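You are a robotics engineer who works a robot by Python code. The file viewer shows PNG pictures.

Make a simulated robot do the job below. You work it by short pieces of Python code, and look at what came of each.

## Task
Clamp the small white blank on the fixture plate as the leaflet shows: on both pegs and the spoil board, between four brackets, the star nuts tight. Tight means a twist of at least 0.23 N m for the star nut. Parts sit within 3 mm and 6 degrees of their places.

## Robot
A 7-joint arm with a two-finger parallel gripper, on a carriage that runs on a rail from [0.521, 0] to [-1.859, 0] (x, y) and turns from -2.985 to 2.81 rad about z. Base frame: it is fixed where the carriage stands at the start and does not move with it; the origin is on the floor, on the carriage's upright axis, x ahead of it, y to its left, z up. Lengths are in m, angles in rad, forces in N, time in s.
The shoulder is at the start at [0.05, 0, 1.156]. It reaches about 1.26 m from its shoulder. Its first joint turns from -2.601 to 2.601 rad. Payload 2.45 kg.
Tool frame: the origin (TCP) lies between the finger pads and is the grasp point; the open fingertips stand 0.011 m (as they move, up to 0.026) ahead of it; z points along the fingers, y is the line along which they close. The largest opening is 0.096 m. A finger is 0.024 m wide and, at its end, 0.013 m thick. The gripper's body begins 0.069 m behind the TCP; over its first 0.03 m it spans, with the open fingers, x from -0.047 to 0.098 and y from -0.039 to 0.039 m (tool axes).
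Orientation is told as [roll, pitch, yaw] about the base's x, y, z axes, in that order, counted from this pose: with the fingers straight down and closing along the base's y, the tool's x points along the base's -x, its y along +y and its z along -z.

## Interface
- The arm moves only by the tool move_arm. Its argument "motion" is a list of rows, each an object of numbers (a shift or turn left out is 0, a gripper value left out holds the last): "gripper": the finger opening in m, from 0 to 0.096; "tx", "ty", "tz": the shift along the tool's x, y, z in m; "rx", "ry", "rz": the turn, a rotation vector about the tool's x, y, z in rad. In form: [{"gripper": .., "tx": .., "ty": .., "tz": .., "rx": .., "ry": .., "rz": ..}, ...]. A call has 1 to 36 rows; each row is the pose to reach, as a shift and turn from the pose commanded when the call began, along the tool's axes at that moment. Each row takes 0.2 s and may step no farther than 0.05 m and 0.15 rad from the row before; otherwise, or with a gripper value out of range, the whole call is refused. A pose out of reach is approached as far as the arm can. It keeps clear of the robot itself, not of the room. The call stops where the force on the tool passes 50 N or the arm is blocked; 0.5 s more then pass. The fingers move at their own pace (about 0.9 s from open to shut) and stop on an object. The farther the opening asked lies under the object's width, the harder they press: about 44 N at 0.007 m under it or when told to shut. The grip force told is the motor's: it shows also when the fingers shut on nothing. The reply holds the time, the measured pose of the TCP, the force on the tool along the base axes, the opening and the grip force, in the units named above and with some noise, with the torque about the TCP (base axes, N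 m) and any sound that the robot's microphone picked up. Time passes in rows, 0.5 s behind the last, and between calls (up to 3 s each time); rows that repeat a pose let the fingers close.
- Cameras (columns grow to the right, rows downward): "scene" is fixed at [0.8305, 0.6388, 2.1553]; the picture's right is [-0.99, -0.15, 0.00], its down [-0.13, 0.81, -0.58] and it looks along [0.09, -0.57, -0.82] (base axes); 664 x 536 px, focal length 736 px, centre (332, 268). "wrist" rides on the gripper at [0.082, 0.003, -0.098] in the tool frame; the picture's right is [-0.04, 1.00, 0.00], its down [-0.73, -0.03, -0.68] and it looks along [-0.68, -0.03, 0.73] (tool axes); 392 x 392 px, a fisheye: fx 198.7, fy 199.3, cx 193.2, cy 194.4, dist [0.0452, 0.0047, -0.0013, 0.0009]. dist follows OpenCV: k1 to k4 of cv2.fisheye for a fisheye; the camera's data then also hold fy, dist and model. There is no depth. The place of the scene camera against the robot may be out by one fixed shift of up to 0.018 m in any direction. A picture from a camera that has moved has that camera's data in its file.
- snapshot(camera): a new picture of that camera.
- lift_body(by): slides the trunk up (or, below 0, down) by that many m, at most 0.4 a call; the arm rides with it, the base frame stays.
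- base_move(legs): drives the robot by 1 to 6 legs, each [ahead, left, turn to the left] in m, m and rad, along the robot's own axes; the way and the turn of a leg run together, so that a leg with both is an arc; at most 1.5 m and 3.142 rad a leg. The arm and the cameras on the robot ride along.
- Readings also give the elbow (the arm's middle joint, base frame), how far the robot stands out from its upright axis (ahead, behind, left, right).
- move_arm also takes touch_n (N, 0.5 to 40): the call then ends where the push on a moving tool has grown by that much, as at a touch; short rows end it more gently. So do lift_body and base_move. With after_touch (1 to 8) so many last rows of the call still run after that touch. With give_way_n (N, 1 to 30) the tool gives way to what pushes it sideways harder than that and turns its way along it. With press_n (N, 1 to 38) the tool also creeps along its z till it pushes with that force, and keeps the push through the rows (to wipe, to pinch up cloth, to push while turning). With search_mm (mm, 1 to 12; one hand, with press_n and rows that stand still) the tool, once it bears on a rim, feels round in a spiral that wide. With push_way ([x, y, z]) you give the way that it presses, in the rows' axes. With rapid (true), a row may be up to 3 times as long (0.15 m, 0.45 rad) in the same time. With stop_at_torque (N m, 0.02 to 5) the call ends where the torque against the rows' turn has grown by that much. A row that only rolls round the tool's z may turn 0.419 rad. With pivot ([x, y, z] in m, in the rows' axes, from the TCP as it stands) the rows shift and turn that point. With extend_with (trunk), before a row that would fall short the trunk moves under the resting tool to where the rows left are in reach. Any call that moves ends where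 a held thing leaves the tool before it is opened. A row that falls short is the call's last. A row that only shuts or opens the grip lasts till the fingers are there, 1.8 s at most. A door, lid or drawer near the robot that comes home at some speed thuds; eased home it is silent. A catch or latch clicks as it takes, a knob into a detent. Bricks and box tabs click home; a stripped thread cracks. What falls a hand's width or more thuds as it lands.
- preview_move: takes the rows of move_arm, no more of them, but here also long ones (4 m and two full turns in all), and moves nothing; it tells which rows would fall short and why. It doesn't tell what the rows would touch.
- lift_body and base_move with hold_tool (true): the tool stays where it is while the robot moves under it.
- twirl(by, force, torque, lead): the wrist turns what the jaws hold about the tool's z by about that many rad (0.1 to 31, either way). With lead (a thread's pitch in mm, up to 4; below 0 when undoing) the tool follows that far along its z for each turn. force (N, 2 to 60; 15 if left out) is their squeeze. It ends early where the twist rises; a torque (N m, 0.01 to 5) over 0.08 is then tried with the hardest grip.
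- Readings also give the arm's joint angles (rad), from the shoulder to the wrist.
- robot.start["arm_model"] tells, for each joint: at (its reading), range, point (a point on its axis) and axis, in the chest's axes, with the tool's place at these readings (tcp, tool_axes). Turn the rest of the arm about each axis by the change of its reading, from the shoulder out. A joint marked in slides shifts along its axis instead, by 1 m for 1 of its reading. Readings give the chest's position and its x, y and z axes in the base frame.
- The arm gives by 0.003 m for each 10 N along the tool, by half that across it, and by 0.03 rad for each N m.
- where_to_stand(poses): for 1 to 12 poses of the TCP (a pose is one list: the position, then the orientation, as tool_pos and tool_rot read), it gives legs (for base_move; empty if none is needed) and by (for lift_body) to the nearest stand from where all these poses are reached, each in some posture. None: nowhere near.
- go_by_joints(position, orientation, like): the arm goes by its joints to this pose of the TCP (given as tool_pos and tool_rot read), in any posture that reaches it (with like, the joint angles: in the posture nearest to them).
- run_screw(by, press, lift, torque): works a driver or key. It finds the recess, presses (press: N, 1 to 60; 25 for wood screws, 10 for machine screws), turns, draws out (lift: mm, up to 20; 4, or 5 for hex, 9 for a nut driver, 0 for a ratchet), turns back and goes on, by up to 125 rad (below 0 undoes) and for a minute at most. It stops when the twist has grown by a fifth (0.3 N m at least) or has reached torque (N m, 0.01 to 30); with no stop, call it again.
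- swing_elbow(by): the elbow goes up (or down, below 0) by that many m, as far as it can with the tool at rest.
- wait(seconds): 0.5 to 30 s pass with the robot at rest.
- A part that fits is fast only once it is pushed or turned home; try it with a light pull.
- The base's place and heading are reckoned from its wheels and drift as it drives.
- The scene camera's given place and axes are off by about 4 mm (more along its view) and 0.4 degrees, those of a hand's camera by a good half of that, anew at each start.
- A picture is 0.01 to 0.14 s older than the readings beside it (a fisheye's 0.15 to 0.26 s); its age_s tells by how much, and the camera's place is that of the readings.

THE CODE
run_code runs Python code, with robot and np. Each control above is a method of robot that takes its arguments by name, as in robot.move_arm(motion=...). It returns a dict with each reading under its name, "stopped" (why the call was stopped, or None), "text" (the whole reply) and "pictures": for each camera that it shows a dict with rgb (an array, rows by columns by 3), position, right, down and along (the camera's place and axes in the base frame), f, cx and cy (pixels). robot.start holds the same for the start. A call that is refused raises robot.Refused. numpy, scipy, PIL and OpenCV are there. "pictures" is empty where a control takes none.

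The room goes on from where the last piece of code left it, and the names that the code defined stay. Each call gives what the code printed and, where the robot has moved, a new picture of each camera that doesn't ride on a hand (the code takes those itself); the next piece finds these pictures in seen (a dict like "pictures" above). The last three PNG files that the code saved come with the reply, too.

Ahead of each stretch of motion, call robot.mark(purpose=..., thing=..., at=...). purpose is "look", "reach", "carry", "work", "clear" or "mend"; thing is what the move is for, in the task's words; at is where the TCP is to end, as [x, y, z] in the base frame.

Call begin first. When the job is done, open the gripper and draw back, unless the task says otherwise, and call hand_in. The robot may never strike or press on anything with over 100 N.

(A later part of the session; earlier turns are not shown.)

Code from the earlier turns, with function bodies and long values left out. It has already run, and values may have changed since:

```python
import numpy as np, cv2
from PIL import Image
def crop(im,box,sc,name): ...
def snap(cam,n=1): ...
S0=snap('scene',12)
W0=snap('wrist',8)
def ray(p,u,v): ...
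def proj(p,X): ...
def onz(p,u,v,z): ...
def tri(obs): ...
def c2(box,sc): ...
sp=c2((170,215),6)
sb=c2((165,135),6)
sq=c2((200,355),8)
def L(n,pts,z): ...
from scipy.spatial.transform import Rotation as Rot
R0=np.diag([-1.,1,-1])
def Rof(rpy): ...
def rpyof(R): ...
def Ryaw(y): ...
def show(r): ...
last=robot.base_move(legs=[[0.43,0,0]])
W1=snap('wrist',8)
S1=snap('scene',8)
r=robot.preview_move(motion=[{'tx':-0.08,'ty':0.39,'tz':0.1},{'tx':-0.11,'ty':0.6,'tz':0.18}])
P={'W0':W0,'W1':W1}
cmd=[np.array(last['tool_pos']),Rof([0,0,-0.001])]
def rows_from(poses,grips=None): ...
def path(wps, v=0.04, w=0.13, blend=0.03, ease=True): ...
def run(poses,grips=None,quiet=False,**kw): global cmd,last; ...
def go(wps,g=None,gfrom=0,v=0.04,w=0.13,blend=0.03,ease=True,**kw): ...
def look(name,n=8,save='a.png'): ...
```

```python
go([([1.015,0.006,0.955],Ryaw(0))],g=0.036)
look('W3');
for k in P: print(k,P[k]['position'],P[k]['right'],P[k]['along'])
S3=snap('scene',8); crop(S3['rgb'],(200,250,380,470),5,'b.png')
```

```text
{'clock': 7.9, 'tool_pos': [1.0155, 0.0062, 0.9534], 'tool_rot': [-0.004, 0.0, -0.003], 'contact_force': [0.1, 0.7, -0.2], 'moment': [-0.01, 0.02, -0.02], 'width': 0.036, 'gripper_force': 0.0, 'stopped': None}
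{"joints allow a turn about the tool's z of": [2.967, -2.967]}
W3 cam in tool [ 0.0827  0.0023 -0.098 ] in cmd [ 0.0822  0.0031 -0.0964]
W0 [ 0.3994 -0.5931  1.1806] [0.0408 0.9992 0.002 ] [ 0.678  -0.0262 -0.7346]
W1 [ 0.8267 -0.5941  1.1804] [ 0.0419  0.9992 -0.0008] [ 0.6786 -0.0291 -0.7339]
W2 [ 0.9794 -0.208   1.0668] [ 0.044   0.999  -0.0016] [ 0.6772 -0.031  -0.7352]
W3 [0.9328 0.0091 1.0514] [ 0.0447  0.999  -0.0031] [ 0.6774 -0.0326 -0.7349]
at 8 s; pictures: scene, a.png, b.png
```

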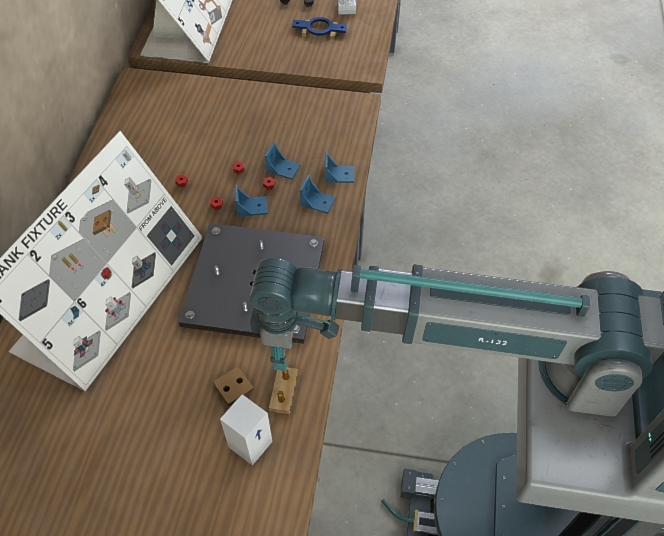

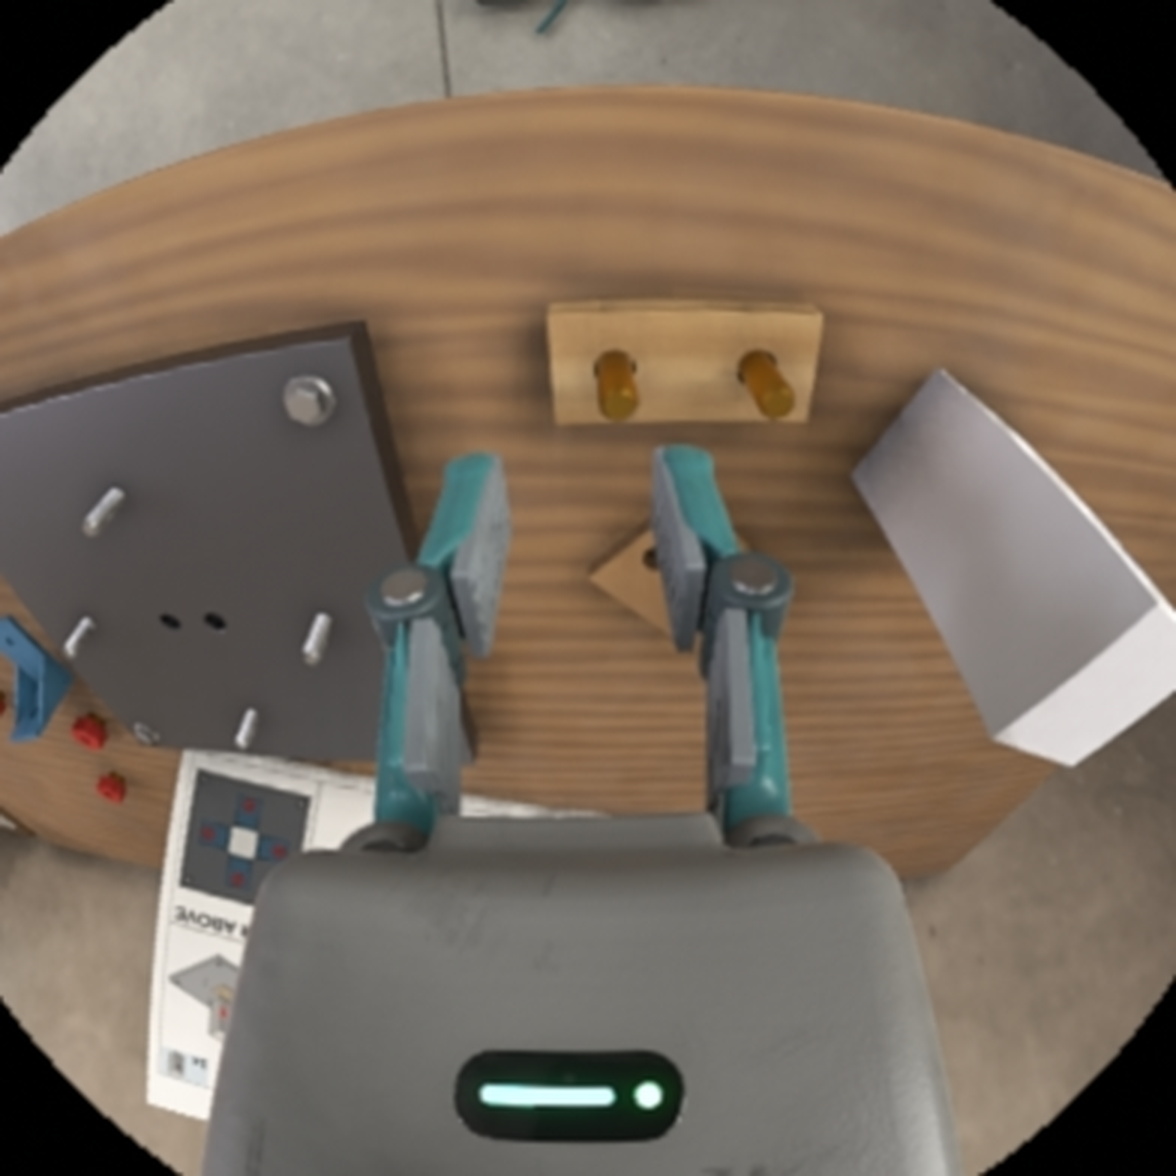

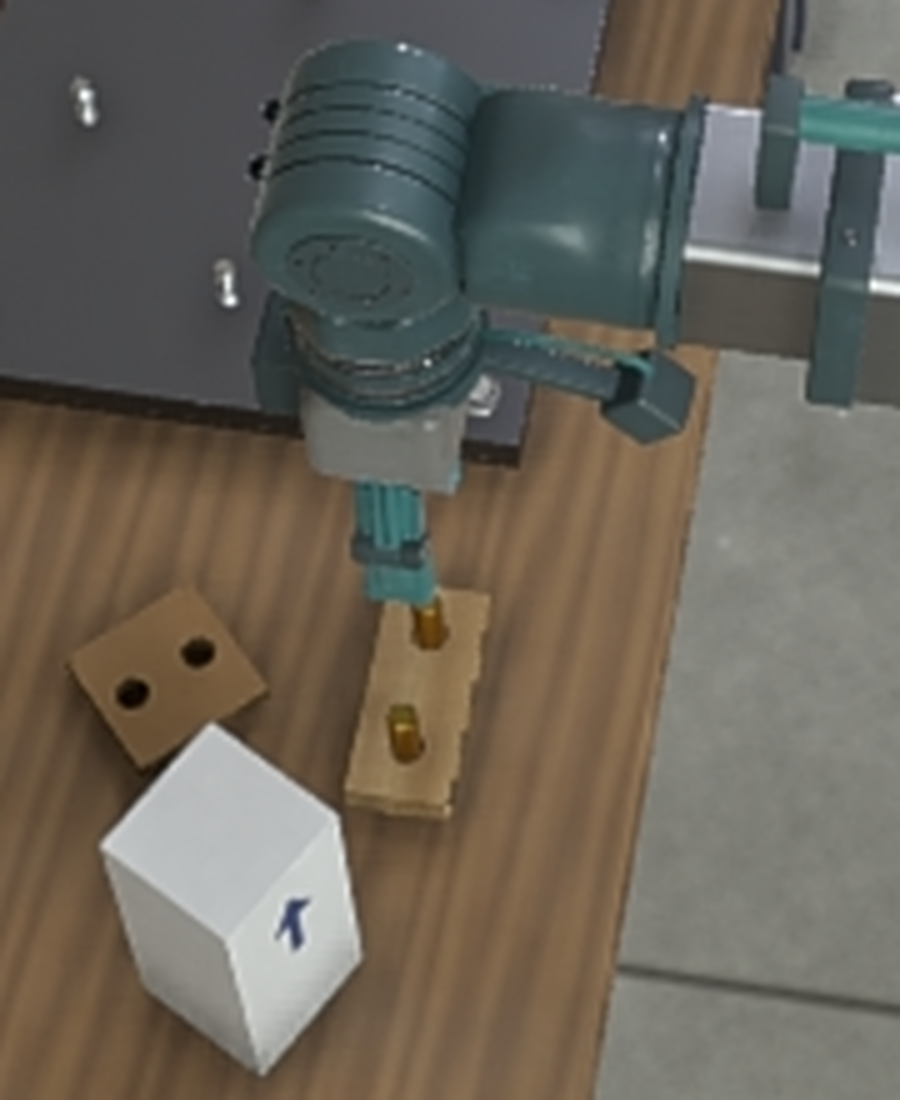

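```python
from scipy.optimize import least_squares
from scipy.ndimage import map_coordinates, gaussian_filter
from PIL import ImageDraw
P['S0']=S0
CAL={'w':np.zeros(6),'s':np.zeros(6)}
def cam(name,cal=None):
    cal=cal or CAL
    p=dict(P[name]); c=cal['w'] if p.get('model')=='fisheye' else cal['s']
    A=np.c_[p['right'],p['down'],p['along']]; U,_,V=np.linalg.svd(A); A=U@V
    p['position']=p['position']+A@c[:3]; A=A@Rot.from_rotvec(c[3:]).as_matrix()
    p['right'],p['down'],p['along']=A.T
    return p
t3=c2((0,0),3)
OBS={
'h1':{'S0':sp(513,343),'W1':t3(1041,573),'W2':t3(580.5,512.5),'W3':t3(170,621)},
'h2':{'S0':sp(495,412),'W1':t3(1065,572),'W2':t3(654,510),'W3':t3(215,621)},
'c1':{'S0':sp(923,137),'W2':t3(228,229),'W1':t3(987,432)},
'c2':{'S0':sp(805,742),'W2':t3(987,207),'W3':t3(350,337)},
'b4':{'S0':sb(1088,231),'W1':t3(685,383),'W2':t3(53,320)},
'b3':{'S0':sb(958,404),'W1':t3(827,437)},
'b2':{'S0':sb(747,204),'W1':t3(683,558),'W2':t3(30,516)},
'b1':{'S0':sb(565,421),'W2':t3(219,570)},
'sh1':{'S0':sq(317,204),'W2':t3(1084,461)},
'sh2':{'S0':sq(212,270),'W2':t3(1095,497)},
'bl1':{'S0':sq(340,315),'W3':t3(995,738)},
'bl2':{'S0':sq(160,513),'W3':t3(1073,767)},
'bl3':{'S0':sq(542,463),'W3':t3(1160,603)},
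'r1':{'S0':sq(625,88),'W3':t3(556,424),'W2':t3(1087,325)},
'r2':{'S0':sq(552,425),'W3':t3(806,421)},
'p1':{'S0':sq(683,125),'W3':t3(619,404)},
'p2':{'S0':sq(643,305),'W3':t3(779,402)},
}
del OBS['b4']['W2']; OBS['b3']['W2']=t3(53,320)
def ba():
    names=list(OBS); X0=np.array([tri([(cam(v),*uv) for v,uv in OBS[n].items()])[0] for n in names])
    def f(x):
        cal={'w':x[:6],'s':x[6:12]}; X=x[12:].reshape(-1,3); C={v:cam(v,cal) for v in P}
        r=[(proj(C[v],X[i])-uv)/0.3 for i,n in enumerate(names) for v,uv in OBS[n].items()]
        return np.r_[np.concatenate(r),x[:3]/.002,x[3:6]/.005,x[6:9]/.015,x[9:12]/.007]
    s=least_squares(f,np.r_[CAL['w'],CAL['s'],X0.ravel()],loss='soft_l1')
    CAL['w']=s.x[:6];CAL['s']=s.x[6:12];print(CAL)
    for n in names: print(n,*tri([(cam(v),*uv) for v,uv in OBS[n].items()]))
ba()
crop(P['W3']['rgb'],(115,90,285,230),7,'a.png')
crop(P['W1']['rgb'],(60,150,330,290),5,'b.png')
```

```text
{'w': array([-0.0002,  0.0002,  0.0002, -0.0294,  0.0022, -0.0068]), 's': array([ 0.0375,  0.0142, -0.0059,  0.0054, -0.023 ,  0.0084])}
h1 [ 1.1274 -0.2145  0.8736] [array([ 0.4, -0.3]), array([-0.1,  0.1]), array([ 0.2, -0.3]), array([0.6, 0.2])]
h2 [ 1.1275 -0.1846  0.8731] [array([ 0.3, -0.2]), array([-0.1,  0.2]), array([ 0.1, -0.2]), array([ 0.5, -0. ])]
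c1 [ 1.0006 -0.3299  0.8679] [array([-0.2, -0. ]), array([-0.1, -0.9]), array([-0.1,  0.2])]
c2 [ 0.9975 -0.0712  0.8677] [array([-0.5,  0.2]), array([ 0.1, -1.6]), array([-0.3,  0.8])]
b4 [ 0.9818 -0.539   0.8545] [array([0., 0.]), array([-0.,  0.])]
b3 [ 1.0179 -0.4421  0.8548] [array([-0.1,  0.2]), array([-0.1,  0.1]), array([-0.3, -0.1])]
b2 [ 1.1181 -0.5309  0.8585] [array([-0. , -0.1]), array([ 0. , -0.1]), array([ 0., -0.])]
b1 [ 1.165  -0.4087  0.8598] [array([ 0., -0.]), array([ 0., -0.])]
sh1 [1.1055 0.0346 0.8597] [array([-0., -0.]), array([ 0., -0.])]
sh2 [1.1266 0.0558 0.86  ] [array([-0.1, -0. ]), array([ 0. , -0.1])]
bl1 [1.0644 0.118  0.9816] [array([0. , 0.1]), array([-0.1,  0.1])]
bl2 [1.092  0.169  0.9822] [array([-0.1, -0.1]), array([ 0.1, -0.1])]
bl3 [1.0138 0.1446 0.9799] [array([0., 0.]), array([-0.,  0.])]
r1 [ 1.0363 -0.0049  0.8652] [array([0., 0.]), array([-0. ,  0.1]), array([-0., -0.])]
r2 [1.0353 0.0855 0.8653] [array([-0., -0.]), array([ 0., -0.])]
p1 [1.0155 0.0161 0.8915] [array([0., 0.]), array([-0.,  0.])]
p2 [1.0149 0.0644 0.8921] [array([0.2, 0.2]), array([-0.2,  0.6])]
at 8 s; pictures: a.png, b.png
```

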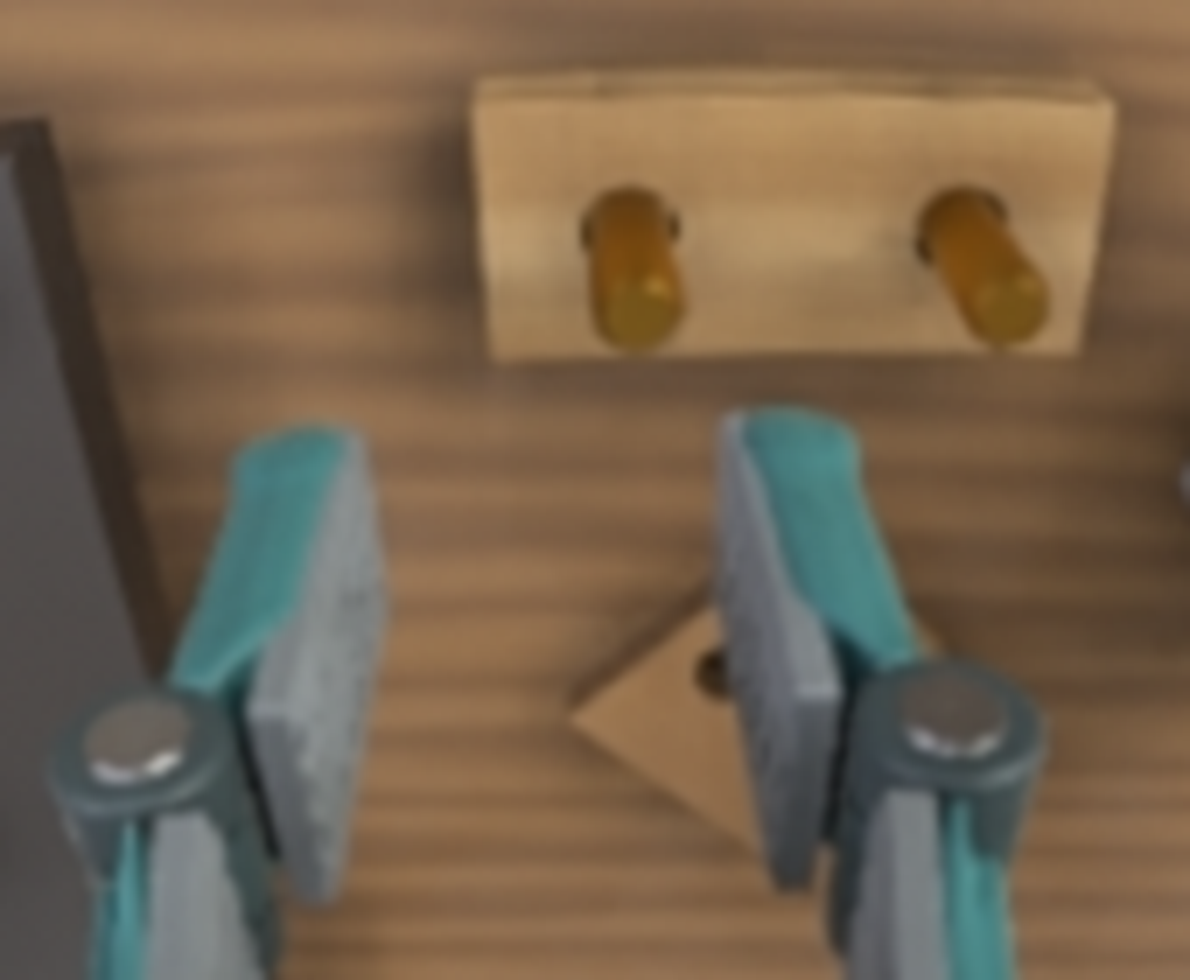

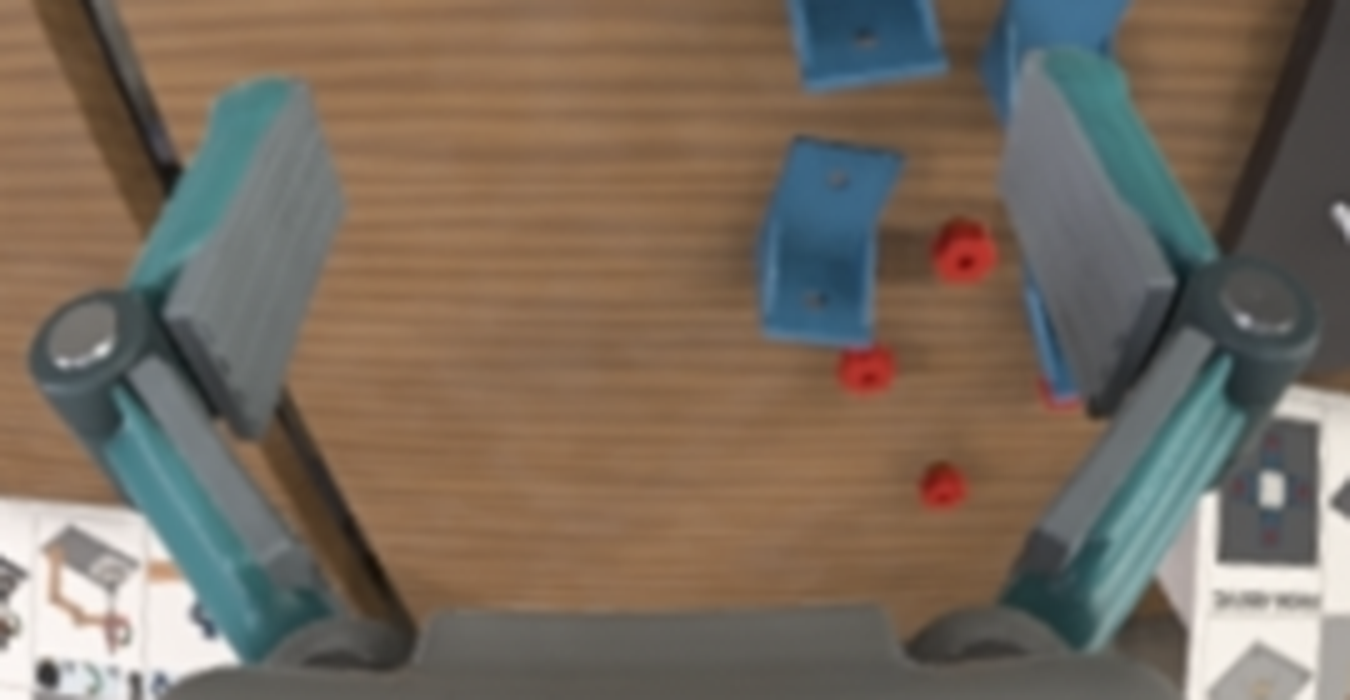

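```python
CAMT=np.array([0.0822,0.0026,-0.0979])
def camaxes(p):
    A=np.c_[p['right'],p['down'],p['along']]; U,_,V=np.linalg.svd(A); return U@V
P['W0']['tool']=(np.array([0.4815,-0.5959,1.0828]),Rof([0,0,.001]));P['W0']['width']=.096
P['W1']['tool']=(np.array([0.9102,-0.5975,1.0831]),Rof([-.002,-.001,-.003]));P['W1']['width']=.096
def mount():
    global CAMT,CAMR
    ws=[p for p in P.values() if 'tool' in p]
    CAMR=Rot.from_matrix([p['tool'][1].T@camaxes(p) for p in ws]).mean().as_matrix()
    ts=np.array([(camaxes(p)@CAMR.T).T@(p['position']-p['tool'][0]) for p in ws]); CAMT=ts.mean(0)
    print('mount',CAMT,ts.std(0),np.std([Rot.from_matrix(CAMR.T@p['tool'][1].T@camaxes(p)).as_rotvec() for p in ws],0))
mount()
def toolpose(name):
    p=P[name];R=camaxes(p)@CAMR.T; return p['position']-R@CAMT,R
def toolcam(name='W1',cal=None):
    c=cam(name,cal);t,R=toolpose(name)
    c['position']=R.T@(c['position']-t)
    for k in['right','down','along']: c[k]=R.T@c[k]
    return c
def ztip(w): return float(np.interp(w,[0,.02,.036,.06,.08,.096],[.026,.026,.025,.022,.017,.011]))
def gmask(name):
    p=P[name]; m=np.zeros(p['rgb'].shape[:2],np.uint8)
    if p.get('model')!='fisheye': return m
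    c=toolcam(name);w=p['width'];zt=ztip(w)
    for s in(-1,1):
        A=[[x,s*y,zt+.001] for x in(-.013,.013) for y in(w/2,w/2+.014)]
        B=[[x,s*y,zt-.045] for x in(-.014,.016) for y in(w/2,w/2+.023)]
        B2=[[x,s*y,zt-.03] for x in(-.014,.016) for y in(w/2,w/2+.023)]
        Cc=[[x,s*y,-.07] for x in(-.014,.016) for y in(.014,.034)]
        for pts in(A+B,B+B2+Cc): cv2.fillConvexPoly(m,cv2.convexHull(np.round(proj(c,pts)).astype(np.int32)),1)
    cv2.fillConvexPoly(m,np.array([[140,270],[242,269],[297,282],[320,392],[65,392],[88,285]],np.int32),1)
    yy,xx=np.mgrid[:392,:392]; m[np.hypot(xx-193,yy-194)>218]=1
    m[[0,-1],:]=1;m[:,[0,-1]]=1
    return cv2.dilate(m,np.ones((7,7),np.uint8))
def seg(a,b,n=10,m=0.1):
    a=np.array(a,float);b=np.array(b,float);s=np.linspace(m,1-m,n)[:,None];return np.c_[a+(b-a)*s,np.tile((b-a)/np.linalg.norm(b-a),(n,1))]
def circ(c,r,n=16,a0=0,a1=2*np.pi):
    a=a0+(a1-a0)*(np.arange(n)+.5)/n; return np.c_[c[0]+r*np.cos(a),c[1]+r*np.sin(a),np.full(n,c[2]),-np.sin(a),np.cos(a),np.zeros(n)]
def cyl(C,c,r,z0,z1,n=5):
    d=np.array(c[:2])-C['position'][:2];D=np.linalg.norm(d);d/=D;nn=np.array([-d[1],d[0]])
    return np.vstack([seg([*(c[:2]+s*r*nn),z0],[*(c[:2]+s*r*nn),z1],n) for s in(-1,1)])
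def rz(a): return np.array([[np.cos(a),-np.sin(a),0],[np.sin(a),np.cos(a),0],[0,0,1]])
def box(C,c,yaw,hx,hy,z0,z1,n=10,bottom=True,vert=False,minpx=3.0):
    K=[np.array([c[0],c[1],0])+rz(yaw)@[sx*hx,sy*hy,0] for sx,sy in[(1,-1),(1,1),(-1,1),(-1,-1)]]
    Z=np.array([0,0,1.]);out=[];vis=[]
    for i in range(4):
        a,b=K[i],K[(i+1)%4];nn=np.cross(b-a,Z);vis.append(nn@(C['position']-a)>0)
    for i in range(4):
        a,b=K[i],K[(i+1)%4];t=seg(a+Z*z1,b+Z*z1,n);bo=seg(a+Z*z0,b+Z*z0,n)
        ok=np.ones(n);
        if vis[i]:
            u=proj(C,t[:,:3]);tg=proj(C,t[:,:3]+1e-4*t[:,3:])-u;tg/=np.linalg.norm(tg,axis=1)[:,None];dd=proj(C,bo[:,:3])-u
            ok=(np.abs(dd[:,0]*tg[:,1]-dd[:,1]*tg[:,0])>minpx)*1.
        out+=[np.c_[t,ok],np.c_[bo,ok*(vis[i] and bottom)],np.c_[seg(a+Z*z0,a+Z*z1,n),np.full(n,float(vert and(vis[i] or vis[i-1])))]]
    return np.vstack(out)
def cat(L): return np.vstack([e if e.shape[1]==7 else np.c_[e,np.ones(len(e))] for e in L])
def findedges(name,C,E,rng,thr=4,mask=None):
    im=P[name]['rgb'].astype(float);u=proj(C,E[:,:3]);t=proj(C,E[:,:3]+1e-4*E[:,3:6])-u;t/=np.linalg.norm(t,axis=1)[:,None];n=np.c_[-t[:,1],t[:,0]]
    if '_sp' not in P[name]:
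        from scipy.ndimage import spline_filter
        P[name]['_sp']=[spline_filter(im[...,k]) for k in range(3)]
    s=np.arange(-rng-.5,rng+.51,.1);prof=0
    for o in(-.6,0,.6):
        q=u[:,None]+n[:,None]*s[None,:,None]+t[:,None]*o
        prof=prof+np.stack([map_coordinates(P[name]['_sp'][k],[q[...,1],q[...,0]],prefilter=False,mode='mirror') for k in range(3)],-1)/3
    g=np.linalg.norm(prof[:,10:]-prof[:,:-10],axis=-1);ss=s[5:-5];j=g.argmax(1);gm=g.max(1)
    m=gmask(name) if mask is None else mask;ui=np.round(u).astype(int);ins=(ui[:,0]>=0)&(ui[:,1]>=0)&(ui[:,0]<m.shape[1])&(ui[:,1]<m.shape[0])
    ok=ins&(m[np.clip(ui[:,1],0,m.shape[0]-1),np.clip(ui[:,0],0,m.shape[1]-1)]==0)&(j>0)&(j<len(ss)-1)&(gm>thr)&(E[:,6]>0)
    return u+n*ss[j][:,None],n,ok
def fit(model,par,free,views,rngs=(3,2,1.5),calfree='',sig=0.3,extra=None,thr=6,masks={},verbose=True):
    keys=list(free);x0=np.array([par[k] for k in keys]);sg=np.array([free[k] for k in keys])
    cs={'w':np.r_[[.002]*3,[.004]*3],'s':np.r_[[.012]*3,[.007]*3]}
    x=np.concatenate([x0]+[CAL[k] for k in calfree]);xp=np.concatenate([x0]+[np.zeros(6) for k in calfree]);sg=np.concatenate([sg]+[cs[k] for k in calfree])
    def un(x):
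        q=dict(par);q.update(zip(keys,x));cal=dict(CAL)
        for i,k in enumerate(calfree): cal[k]=x[len(keys)+6*i:len(keys)+6*i+6]
        return q,cal
    for rng in rngs:
        q,cal=un(x);M={}
        for v in views: C=cam(v,cal);M[v]=findedges(v,C,model(q,C,v),rng,thr,masks.get(v))
        def f(x,det=False):
            q,cal=un(x);r=[]
            for v in views:
                C=cam(v,cal);e,n,ok=M[v];r.append((((proj(C,model(q,C,v)[:,:3])-e)*n).sum(1))[ok]/sig)
            if det: return {v:(len(a),round(float(np.median(np.abs(a))*sig),2)) for v,a in zip(views,r) if len(a)}
            if extra: r.append(extra(q,cal))
            return np.concatenate(r+[(x-xp)/sg])
        s=least_squares(f,x,loss='cauchy',f_scale=1.5,x_scale=sg);x=s.x
    q,cal=un(x);sd=np.sqrt(np.diag(np.linalg.pinv(s.jac.T@s.jac)))
    if verbose:
        print(f(x,True));print('  '.join(f'{k}={q[k]:.4f}({sd[i]:.4f})' for i,k in enumerate(keys)))
        if calfree: print(cal,sd[len(keys):])
    return q,cal
def overlay(model,par,v,name,sc=None,cal=None,pad=12,bx=None):
    C=cam(v,cal);E=model(par,C,v);u=proj(C,E[E[:,6]>0,:3]);im=P[v]['rgb']
    if bx is None:
        bx=[max(0,int(u[:,0].min()-pad)),max(0,int(u[:,1].min()-pad)),min(im.shape[1],int(u[:,0].max()+pad)),min(im.shape[0],int(u[:,1].max()+pad))]
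    x0,y0,x1,y1=bx;sc=sc or max(2,min(10,1000//max(x1-x0,y1-y0)))
    I=Image.fromarray(im[y0:y1,x0:x1]).resize(((x1-x0)*sc,(y1-y0)*sc),Image.LANCZOS);d=ImageDraw.Draw(I)
    for a,b in u: X=(a-x0+.5)*sc-.5;Y=(b-y0+.5)*sc-.5;d.ellipse([X-1.5,Y-1.5,X+1.5,Y+1.5],fill=(0,255,0))
    if name: I.save(name);print(name,bx,sc)
    return I
G=dict(px=1.127,py=-.2,pa=0.,pz=.868,T=.85,ph=.13,hd=.015,hr=.0058,sd=.08,sr=.004,sh=.025,tx=.925,
       rx=1.017,ry=.04,ra=0.,rz=.865,rhx=.02,rhy=.045)
def m_plate(q,C,v):
    c=np.array([q['px'],q['py'],q['pz']]);R=rz(q['pa'])
    L=[box(C,c,q['pa'],q['ph'],q['ph'],q['T'],q['pz'],14,bottom=True)]
    L+=[circ(c+R@[0,s*q['hd'],0],q['hr'],10) for s in(-1,1)]
    L+=[cyl(C,c+R@rz(k*np.pi/2)@[q['sd'],0,0],q['sr'],q['pz']+.004,q['pz']+.02,3) for k in range(4)]
    L+=[box(C,[q['rx'],q['ry']],q['ra'],q['rhx'],q['rhy'],q['T'],q['rz'],6,bottom=False)]
    return cat(L)
# start from the point fit with level constraints
def ba2():
    names=[n for n in OBS]; CAL['w']=np.zeros(6);CAL['s']=np.zeros(6)
    X0=np.array([tri([(cam(v),*uv) for v,uv in OBS[n].items()])[0] for n in names])
    def f(x):
        cal={'w':x[:6],'s':x[6:12]}; X=x[12:].reshape(-1,3); C={v:cam(v,cal) for v in P}
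        r=[(proj(C[v],X[i])-uv)/0.5 for i,n in enumerate(names) for v,uv in OBS[n].items()]
        r+=[(X[a:b,2]-X[a:b,2].mean())/1e-4 for a,b in[(0,4),(4,8),(8,10),(10,13),(13,15),(15,17)]]
        return np.r_[np.concatenate(r),x[:3]/.002,x[3:6]/.005,x[6:9]/.015,x[9:12]/.007]
    s=least_squares(f,np.r_[np.zeros(12),X0.ravel()])
    CAL['w']=s.x[:6];CAL['s']=s.x[6:12];print(CAL);return dict(zip(names,s.x[12:].reshape(-1,3)))
X=ba2();print(X)
G.update(px=(X['h1'][0]+X['h2'][0])/2,py=(X['h1'][1]+X['h2'][1])/2,pz=X['h1'][2],T=X['h1'][2]-.018,rx=X['r1'][0]-.02,ry=(X['r1'][1]+X['r2'][1])/2,rz=X['r1'][2])
G1,cal1=fit(m_plate,G,dict(px=.01,py=.01,pa=.02,pz=.01,T=.01,ph=.005,hd=.002,hr=.002,sd=.005,sr=.002,rx=.01,ry=.01,ra=.03,rz=.01,rhx=.002,rhy=.002),['S0','W1','W2','W3'],calfree='ws')
overlay(m_plate,G1,'W2','a.png',3,cal1);overlay(m_plate,G1,'W3','b.png',3,cal1);overlay(m_plate,G1,'S0','c.png',4,cal1);
```

```text
mount [ 0.0824  0.0025 -0.0979] [0.0008 0.0005 0.0004] [0.0002 0.0008 0.0011]
{'w': array([-0.0001,  0.0001,  0.0003, -0.0078,  0.0033, -0.0015]), 's': array([ 0.0121,  0.005 , -0.0083, -0.0015, -0.004 , -0.0012])}
{'h1': array([ 1.1239, -0.2143,  0.8678]), 'h2': array([ 1.1239, -0.1842,  0.8678]), 'c1': array([ 0.996 , -0.3285,  0.8677]), 'c2': array([ 0.9934, -0.0695,  0.8677]), 'b4': array([ 0.975 , -0.5379,  0.8526]), 'b3': array([ 1.0123, -0.4409,  0.8526]), 'b2': array([ 1.1125, -0.5307,  0.8526]), 'b1': array([ 1.1611, -0.4099,  0.8526]), 'sh1': array([1.1018, 0.0358, 0.8578]), 'sh2': array([1.123 , 0.057 , 0.8578]), 'bl1': array([1.0636, 0.1183, 0.979 ]), 'bl2': array([1.0917, 0.1695, 0.979 ]), 'bl3': array([1.0127, 0.1449, 0.979 ]), 'r1': array([ 1.0322, -0.0038,  0.864 ]), 'r2': array([1.0315, 0.0862, 0.8639]), 'p1': array([1.012 , 0.0168, 0.8899]), 'p2':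 array([1.0116, 0.0654, 0.8899])}
{'S0': (115, 0.13), 'W1': (85, 0.2), 'W2': (42, 0.15), 'W3': (97, 0.13)}
px=1.1209(0.0020)  py=-0.1996(0.0019)  pa=0.0000(0.0010)  pz=0.8684(0.0019)  T=0.8495(0.0019)  ph=0.1300(0.0001)  hd=0.0150(0.0001)  hr=0.0054(0.0001)  sd=0.0798(0.0002)  sr=0.0037(0.0001)  rx=1.0107(0.0020)  ry=0.0404(0.0019)  ra=-0.0011(0.0037)  rz=0.8650(0.0019)  rhx=0.0198(0.0001)  rhy=0.0449(0.0001)
{'w': array([-0.0001,  0.0004,  0.0004, -0.0046,  0.0016,  0.0008]), 's': array([ 0.0121,  0.0058, -0.0028, -0.0011, -0.0023,  0.0022])} [0.0019 0.0019 0.0019 0.001  0.0004 0.0004 0.0046 0.0057 0.0036 0.0035
 0.0028 0.0017]
a.png [67, 66, 392, 244] 3
b.png [0, 91, 285, 266] 3
c.png [168, 212, 324, 422] 4
at 8 s; pictures: a.png, b.png, c.png
```

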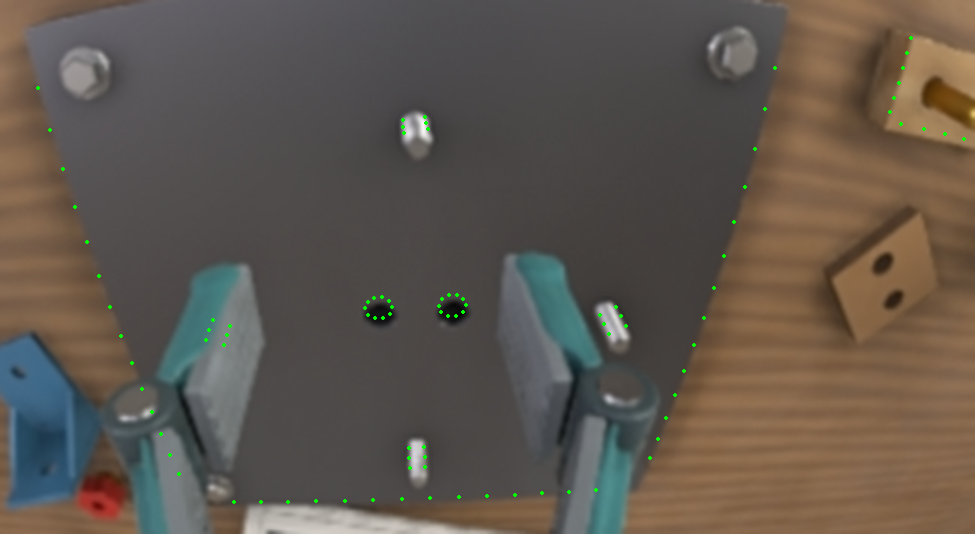

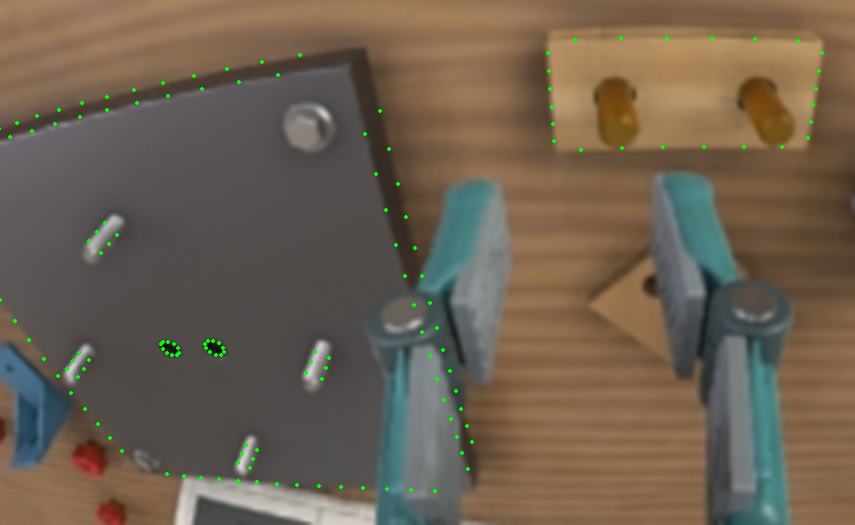

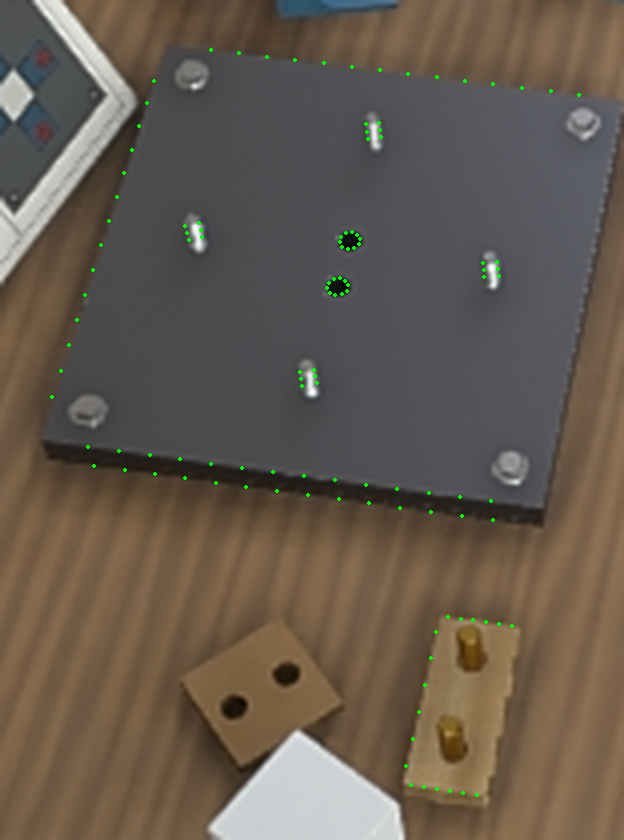

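```python
_cam0=cam
DV={}
def cam(name,cal=None):
    cal=cal or CAL
    p=_cam0(name,cal); d=cal.get(name)
    if d is not None:   # small error of the whole hand about the TCP
        t=toolpose(name)[0];R=Rot.from_rotvec(d[3:]).as_matrix()
        p['position']=t+d[:3]+R@(p['position']-t)
        for k in['right','down','along']: p[k]=R@p[k]
    return p
def toolcam(name='W1',cal=None):
    c=_cam0(name,cal or CAL);t,R=toolpose(name)
    c['position']=R.T@(c['position']-t)
    for k in['right','down','along']: c[k]=R.T@c[k]
    return c
VS=np.r_[[.001]*3,[.003]*3]
def fit(model,par,free,views,rngs=(3,2,1.5),calfree=(),sig=0.3,extra=None,thr=6,masks={},verbose=True,camf=None):
    camf=camf or cam
    keys=list(free);x0=np.array([par[k] for k in keys],float);sg=np.array([free[k] for k in keys],float)
    cs={'w':np.r_[[.002]*3,[.004]*3],'s':np.r_[[.012]*3,[.007]*3]}
    x=np.concatenate([x0]+[CAL.get(k,np.zeros(6)) for k in calfree]);xp=np.concatenate([x0]+[np.zeros(6) for k in calfree]);sg=np.concatenate([sg]+[cs.get(k,VS) for k in calfree])
    def un(x):
        q=dict(par);q.update(zip(keys,x));cal=dict(CAL)
        for i,k in enumerate(calfree): cal[k]=x[len(keys)+6*i:len(keys)+6*i+6]
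        return q,cal
    for rng in rngs:
        q,cal=un(x);M={}
        for v in views: C=camf(v,cal);M[v]=findedges(v,C,model(q,C,v),rng,thr,masks.get(v))
        def f(x,det=False):
            q,cal=un(x);r=[]
            for v in views:
                C=camf(v,cal);e,n,ok=M[v];r.append((((proj(C,model(q,C,v)[:,:3])-e)*n).sum(1))[ok]/sig)
            if det: return {v:(len(a),round(float(np.median(np.abs(a))*sig),2),int((np.abs(a)*sig>.7).sum())) for v,a in zip(views,r) if len(a)}
            if extra: r.append(extra(q,cal))
            r=np.concatenate(r); r=np.sign(r)*1.5*np.sqrt(np.log1p((r/1.5)**2))
            return np.r_[r,(x-xp)/sg]
        s=least_squares(f,x,x_scale=sg);x=s.x
    q,cal=un(x);sd=np.sqrt(np.diag(np.linalg.pinv(s.jac.T@s.jac)))
    if verbose:
        print(f(x,True));print('  '.join(f'{k}={q[k]:.4f}({sd[i]:.4f})' for i,k in enumerate(keys)))
        for i,k in enumerate(calfree): print(' ',k,cal[k],sd[len(keys)+6*i:][:6])
    return q,cal
def m_plate(q,C,v):
    c=np.array([q['px'],q['py'],q['pz']]);R=rz(q['pa'])
    L=[box(C,c,q['pa'],q['ph'],q['ph'],q['T'],q['pz'],14,bottom=True)]
    L+=[circ(c+R@[0,s*q['hd'],0],q['hr'],10) for s in(-1,1)]
    L+=[cyl(C,c+R@rz(k*np.pi/2)@[q['sd'],0,0],q['sr'],q['pz']+.004,q['pz']+.02,3) for k in range(4)]
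    L+=[box(C,[q['rx'],q['ry']],q['ra'],q['rhx'],q['rhy'],q['T'],q['rz'],6,bottom=False)]
    return cat(L)
CAL.update(cal1);G=G1
G1,cal1=fit(m_plate,G,dict(px=.01,py=.01,pa=.02,pz=.01,T=.01,ph=.005,hd=.002,hr=.002,sd=.005,sr=.002,rx=.01,ry=.01,ra=.03,rz=.01,rhx=.002,rhy=.002),['S0','W1','W2','W3'],rngs=(4,3,2,1.5),calfree=['w','s','W1','W2','W3'])
overlay(m_plate,G1,'W2','a.png',3,cal1,pad=25);overlay(m_plate,G1,'W3','b.png',3,cal1);overlay(m_plate,G1,'W1','c.png',6,cal1);
```

```text
{'S0': (115, 0.12, 13), 'W1': (84, 0.13, 3), 'W2': (66, 0.12, 3), 'W3': (100, 0.15, 4)}
px=1.1216(0.0021)  py=-0.1999(0.0020)  pa=-0.0004(0.0023)  pz=0.8676(0.0020)  T=0.8485(0.0020)  ph=0.1301(0.0003)  hd=0.0150(0.0001)  hr=0.0056(0.0001)  sd=0.0798(0.0002)  sr=0.0038(0.0001)  rx=1.0110(0.0021)  ry=0.0406(0.0021)  ra=0.0008(0.0041)  rz=0.8638(0.0020)  rhx=0.0199(0.0001)  rhy=0.0451(0.0002)
  w [-0.0001  0.0003  0.0002 -0.0001  0.0009  0.0007] [0.0019 0.0019 0.0019 0.002  0.002  0.0021]
  s [ 0.0128  0.0044 -0.0052 -0.0022 -0.0028  0.0035] [0.0045 0.005  0.0046 0.003  0.0027 0.0023]
  W1 [ 0.0005  0.0002  0.0004  0.0018  0.0005 -0.0038] [0.0009 0.0009 0.0009 0.0021 0.0023 0.002 ]
  W2 [-0.0013 -0.0006 -0.0005  0.0003 -0.0004  0.0015] [0.0007 0.0006 0.0007 0.002  0.0021 0.0019]
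  W3 [ 0.0009  0.0004  0.0001 -0.0014 -0.0001  0.0023] [0.0008 0.0008 0.0007 0.002  0.0022 0.0019]
a.png [55, 55, 392, 259] 3
b.png [0, 91, 285, 266] 3
c.png [282, 127, 392, 237] 6
at 8 s; pictures: a.png, b.png, c.png
```

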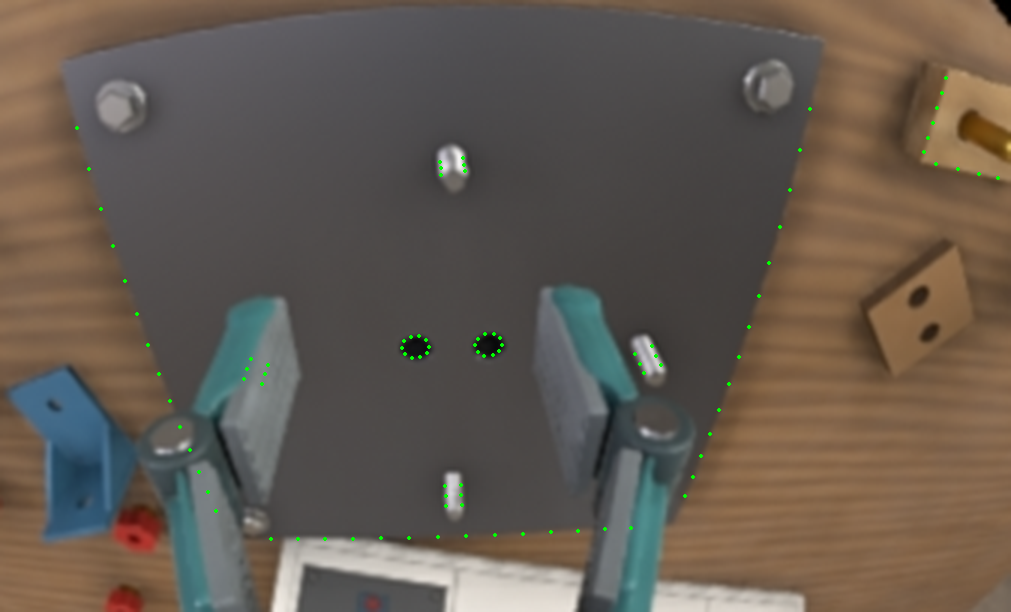

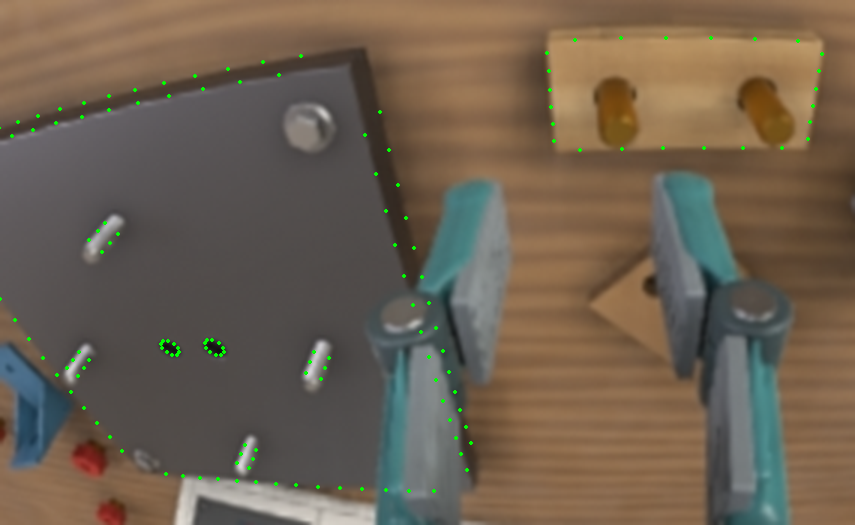

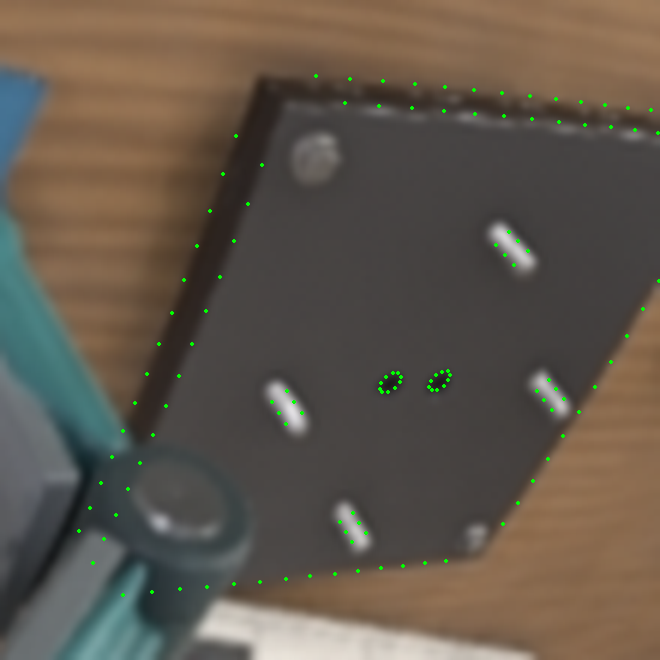

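```python
CAL.update(cal1);G=G1
F=dict(hw=.011,L=.037,zW1=.011,zW0=.011,zW2=.022,zW3=.025)
def m_pad(q,C,v):
    w=P[v]['width']/2;zt=q['z'+v];h=q['hw'];L=[]
    for s in(-1,1):
        L+=[seg([-h,s*w,zt],[-h,s*w,zt-q['L']],8,.15),seg([-h,s*w,zt],[h,s*w,zt],6,.2),seg([-h,s*w,zt-q['L']],[h,s*w,zt-q['L']],6,.2)]
    return cat(L)
a=c2((60,150),5);b=c2((115,90),7)
def symtri(v,l,r):
    C=toolcam(v);C2=dict(C);M=np.array([1,-1,1]);
    for k in['position','right','down','along']:C2[k]=C[k]*M
    return tri([(C,*l),(C2,*r)])
def ony(v,uv,y):
    C=toolcam(v);d=ray(C,*uv);return C['position']+d*(y-C['position'][1])/d[1]
for n,l,r in [('tip near',a(303,82),a(1024,52)),('tip far',a(346,210),a(1001,185)),('back near',a(186,318),a(1148,287)),('back far',a(260,437),a(1088,415))]:
    print(n,ony('W1',l,-.048),ony('W1',r,.048))
for n,l,r in [('tip near',b(362,432),b(722,414)),('tip far',b(392,570),b(715,560)),('back near',b(286,714),b(797,697)),('back far',b(335,903),b(778,888))]:
    print(n,ony('W3',l,-.018),ony('W3',r,.018))
Z=np.zeros((392,392),np.uint8)
def ovt(model,par,v,name,bx,cal=None):
    global cam
    k=cam;cam=toolcam
    try: return overlay(model,par,v,name,cal=cal,bx=bx)
    finally: cam=k
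ovt(m_pad,F,'W1','a.png',[80,150,150,250]);ovt(m_pad,F,'W1','b.png',[240,150,310,250]);ovt(m_pad,F,'W3','c.png',[135,135,250,230]);
```

```text
tip near [ 0.0133 -0.048   0.0061] [0.01  0.048 0.012]
tip far [-0.0097 -0.048   0.0066] [-0.0119  0.048   0.0099]
back near [ 0.0151 -0.048  -0.0369] [ 0.0124  0.048  -0.0341]
back far [-0.0066 -0.048  -0.0357] [-0.0103  0.048  -0.0331]
tip near [ 0.0156 -0.018   0.0171] [0.0077 0.018  0.0318]
tip far [-0.0055 -0.018   0.0236] [-0.0125  0.018   0.0332]
back near [ 0.0201 -0.018  -0.0281] [ 0.0145  0.018  -0.0217]
back far [-0.0014 -0.018  -0.0266] [-0.006   0.018  -0.0224]
a.png [80, 150, 150, 250] 10
b.png [240, 150, 310, 250] 10
c.png [135, 135, 250, 230] 8
at 8 s; pictures: a.png, b.png, c.png
```

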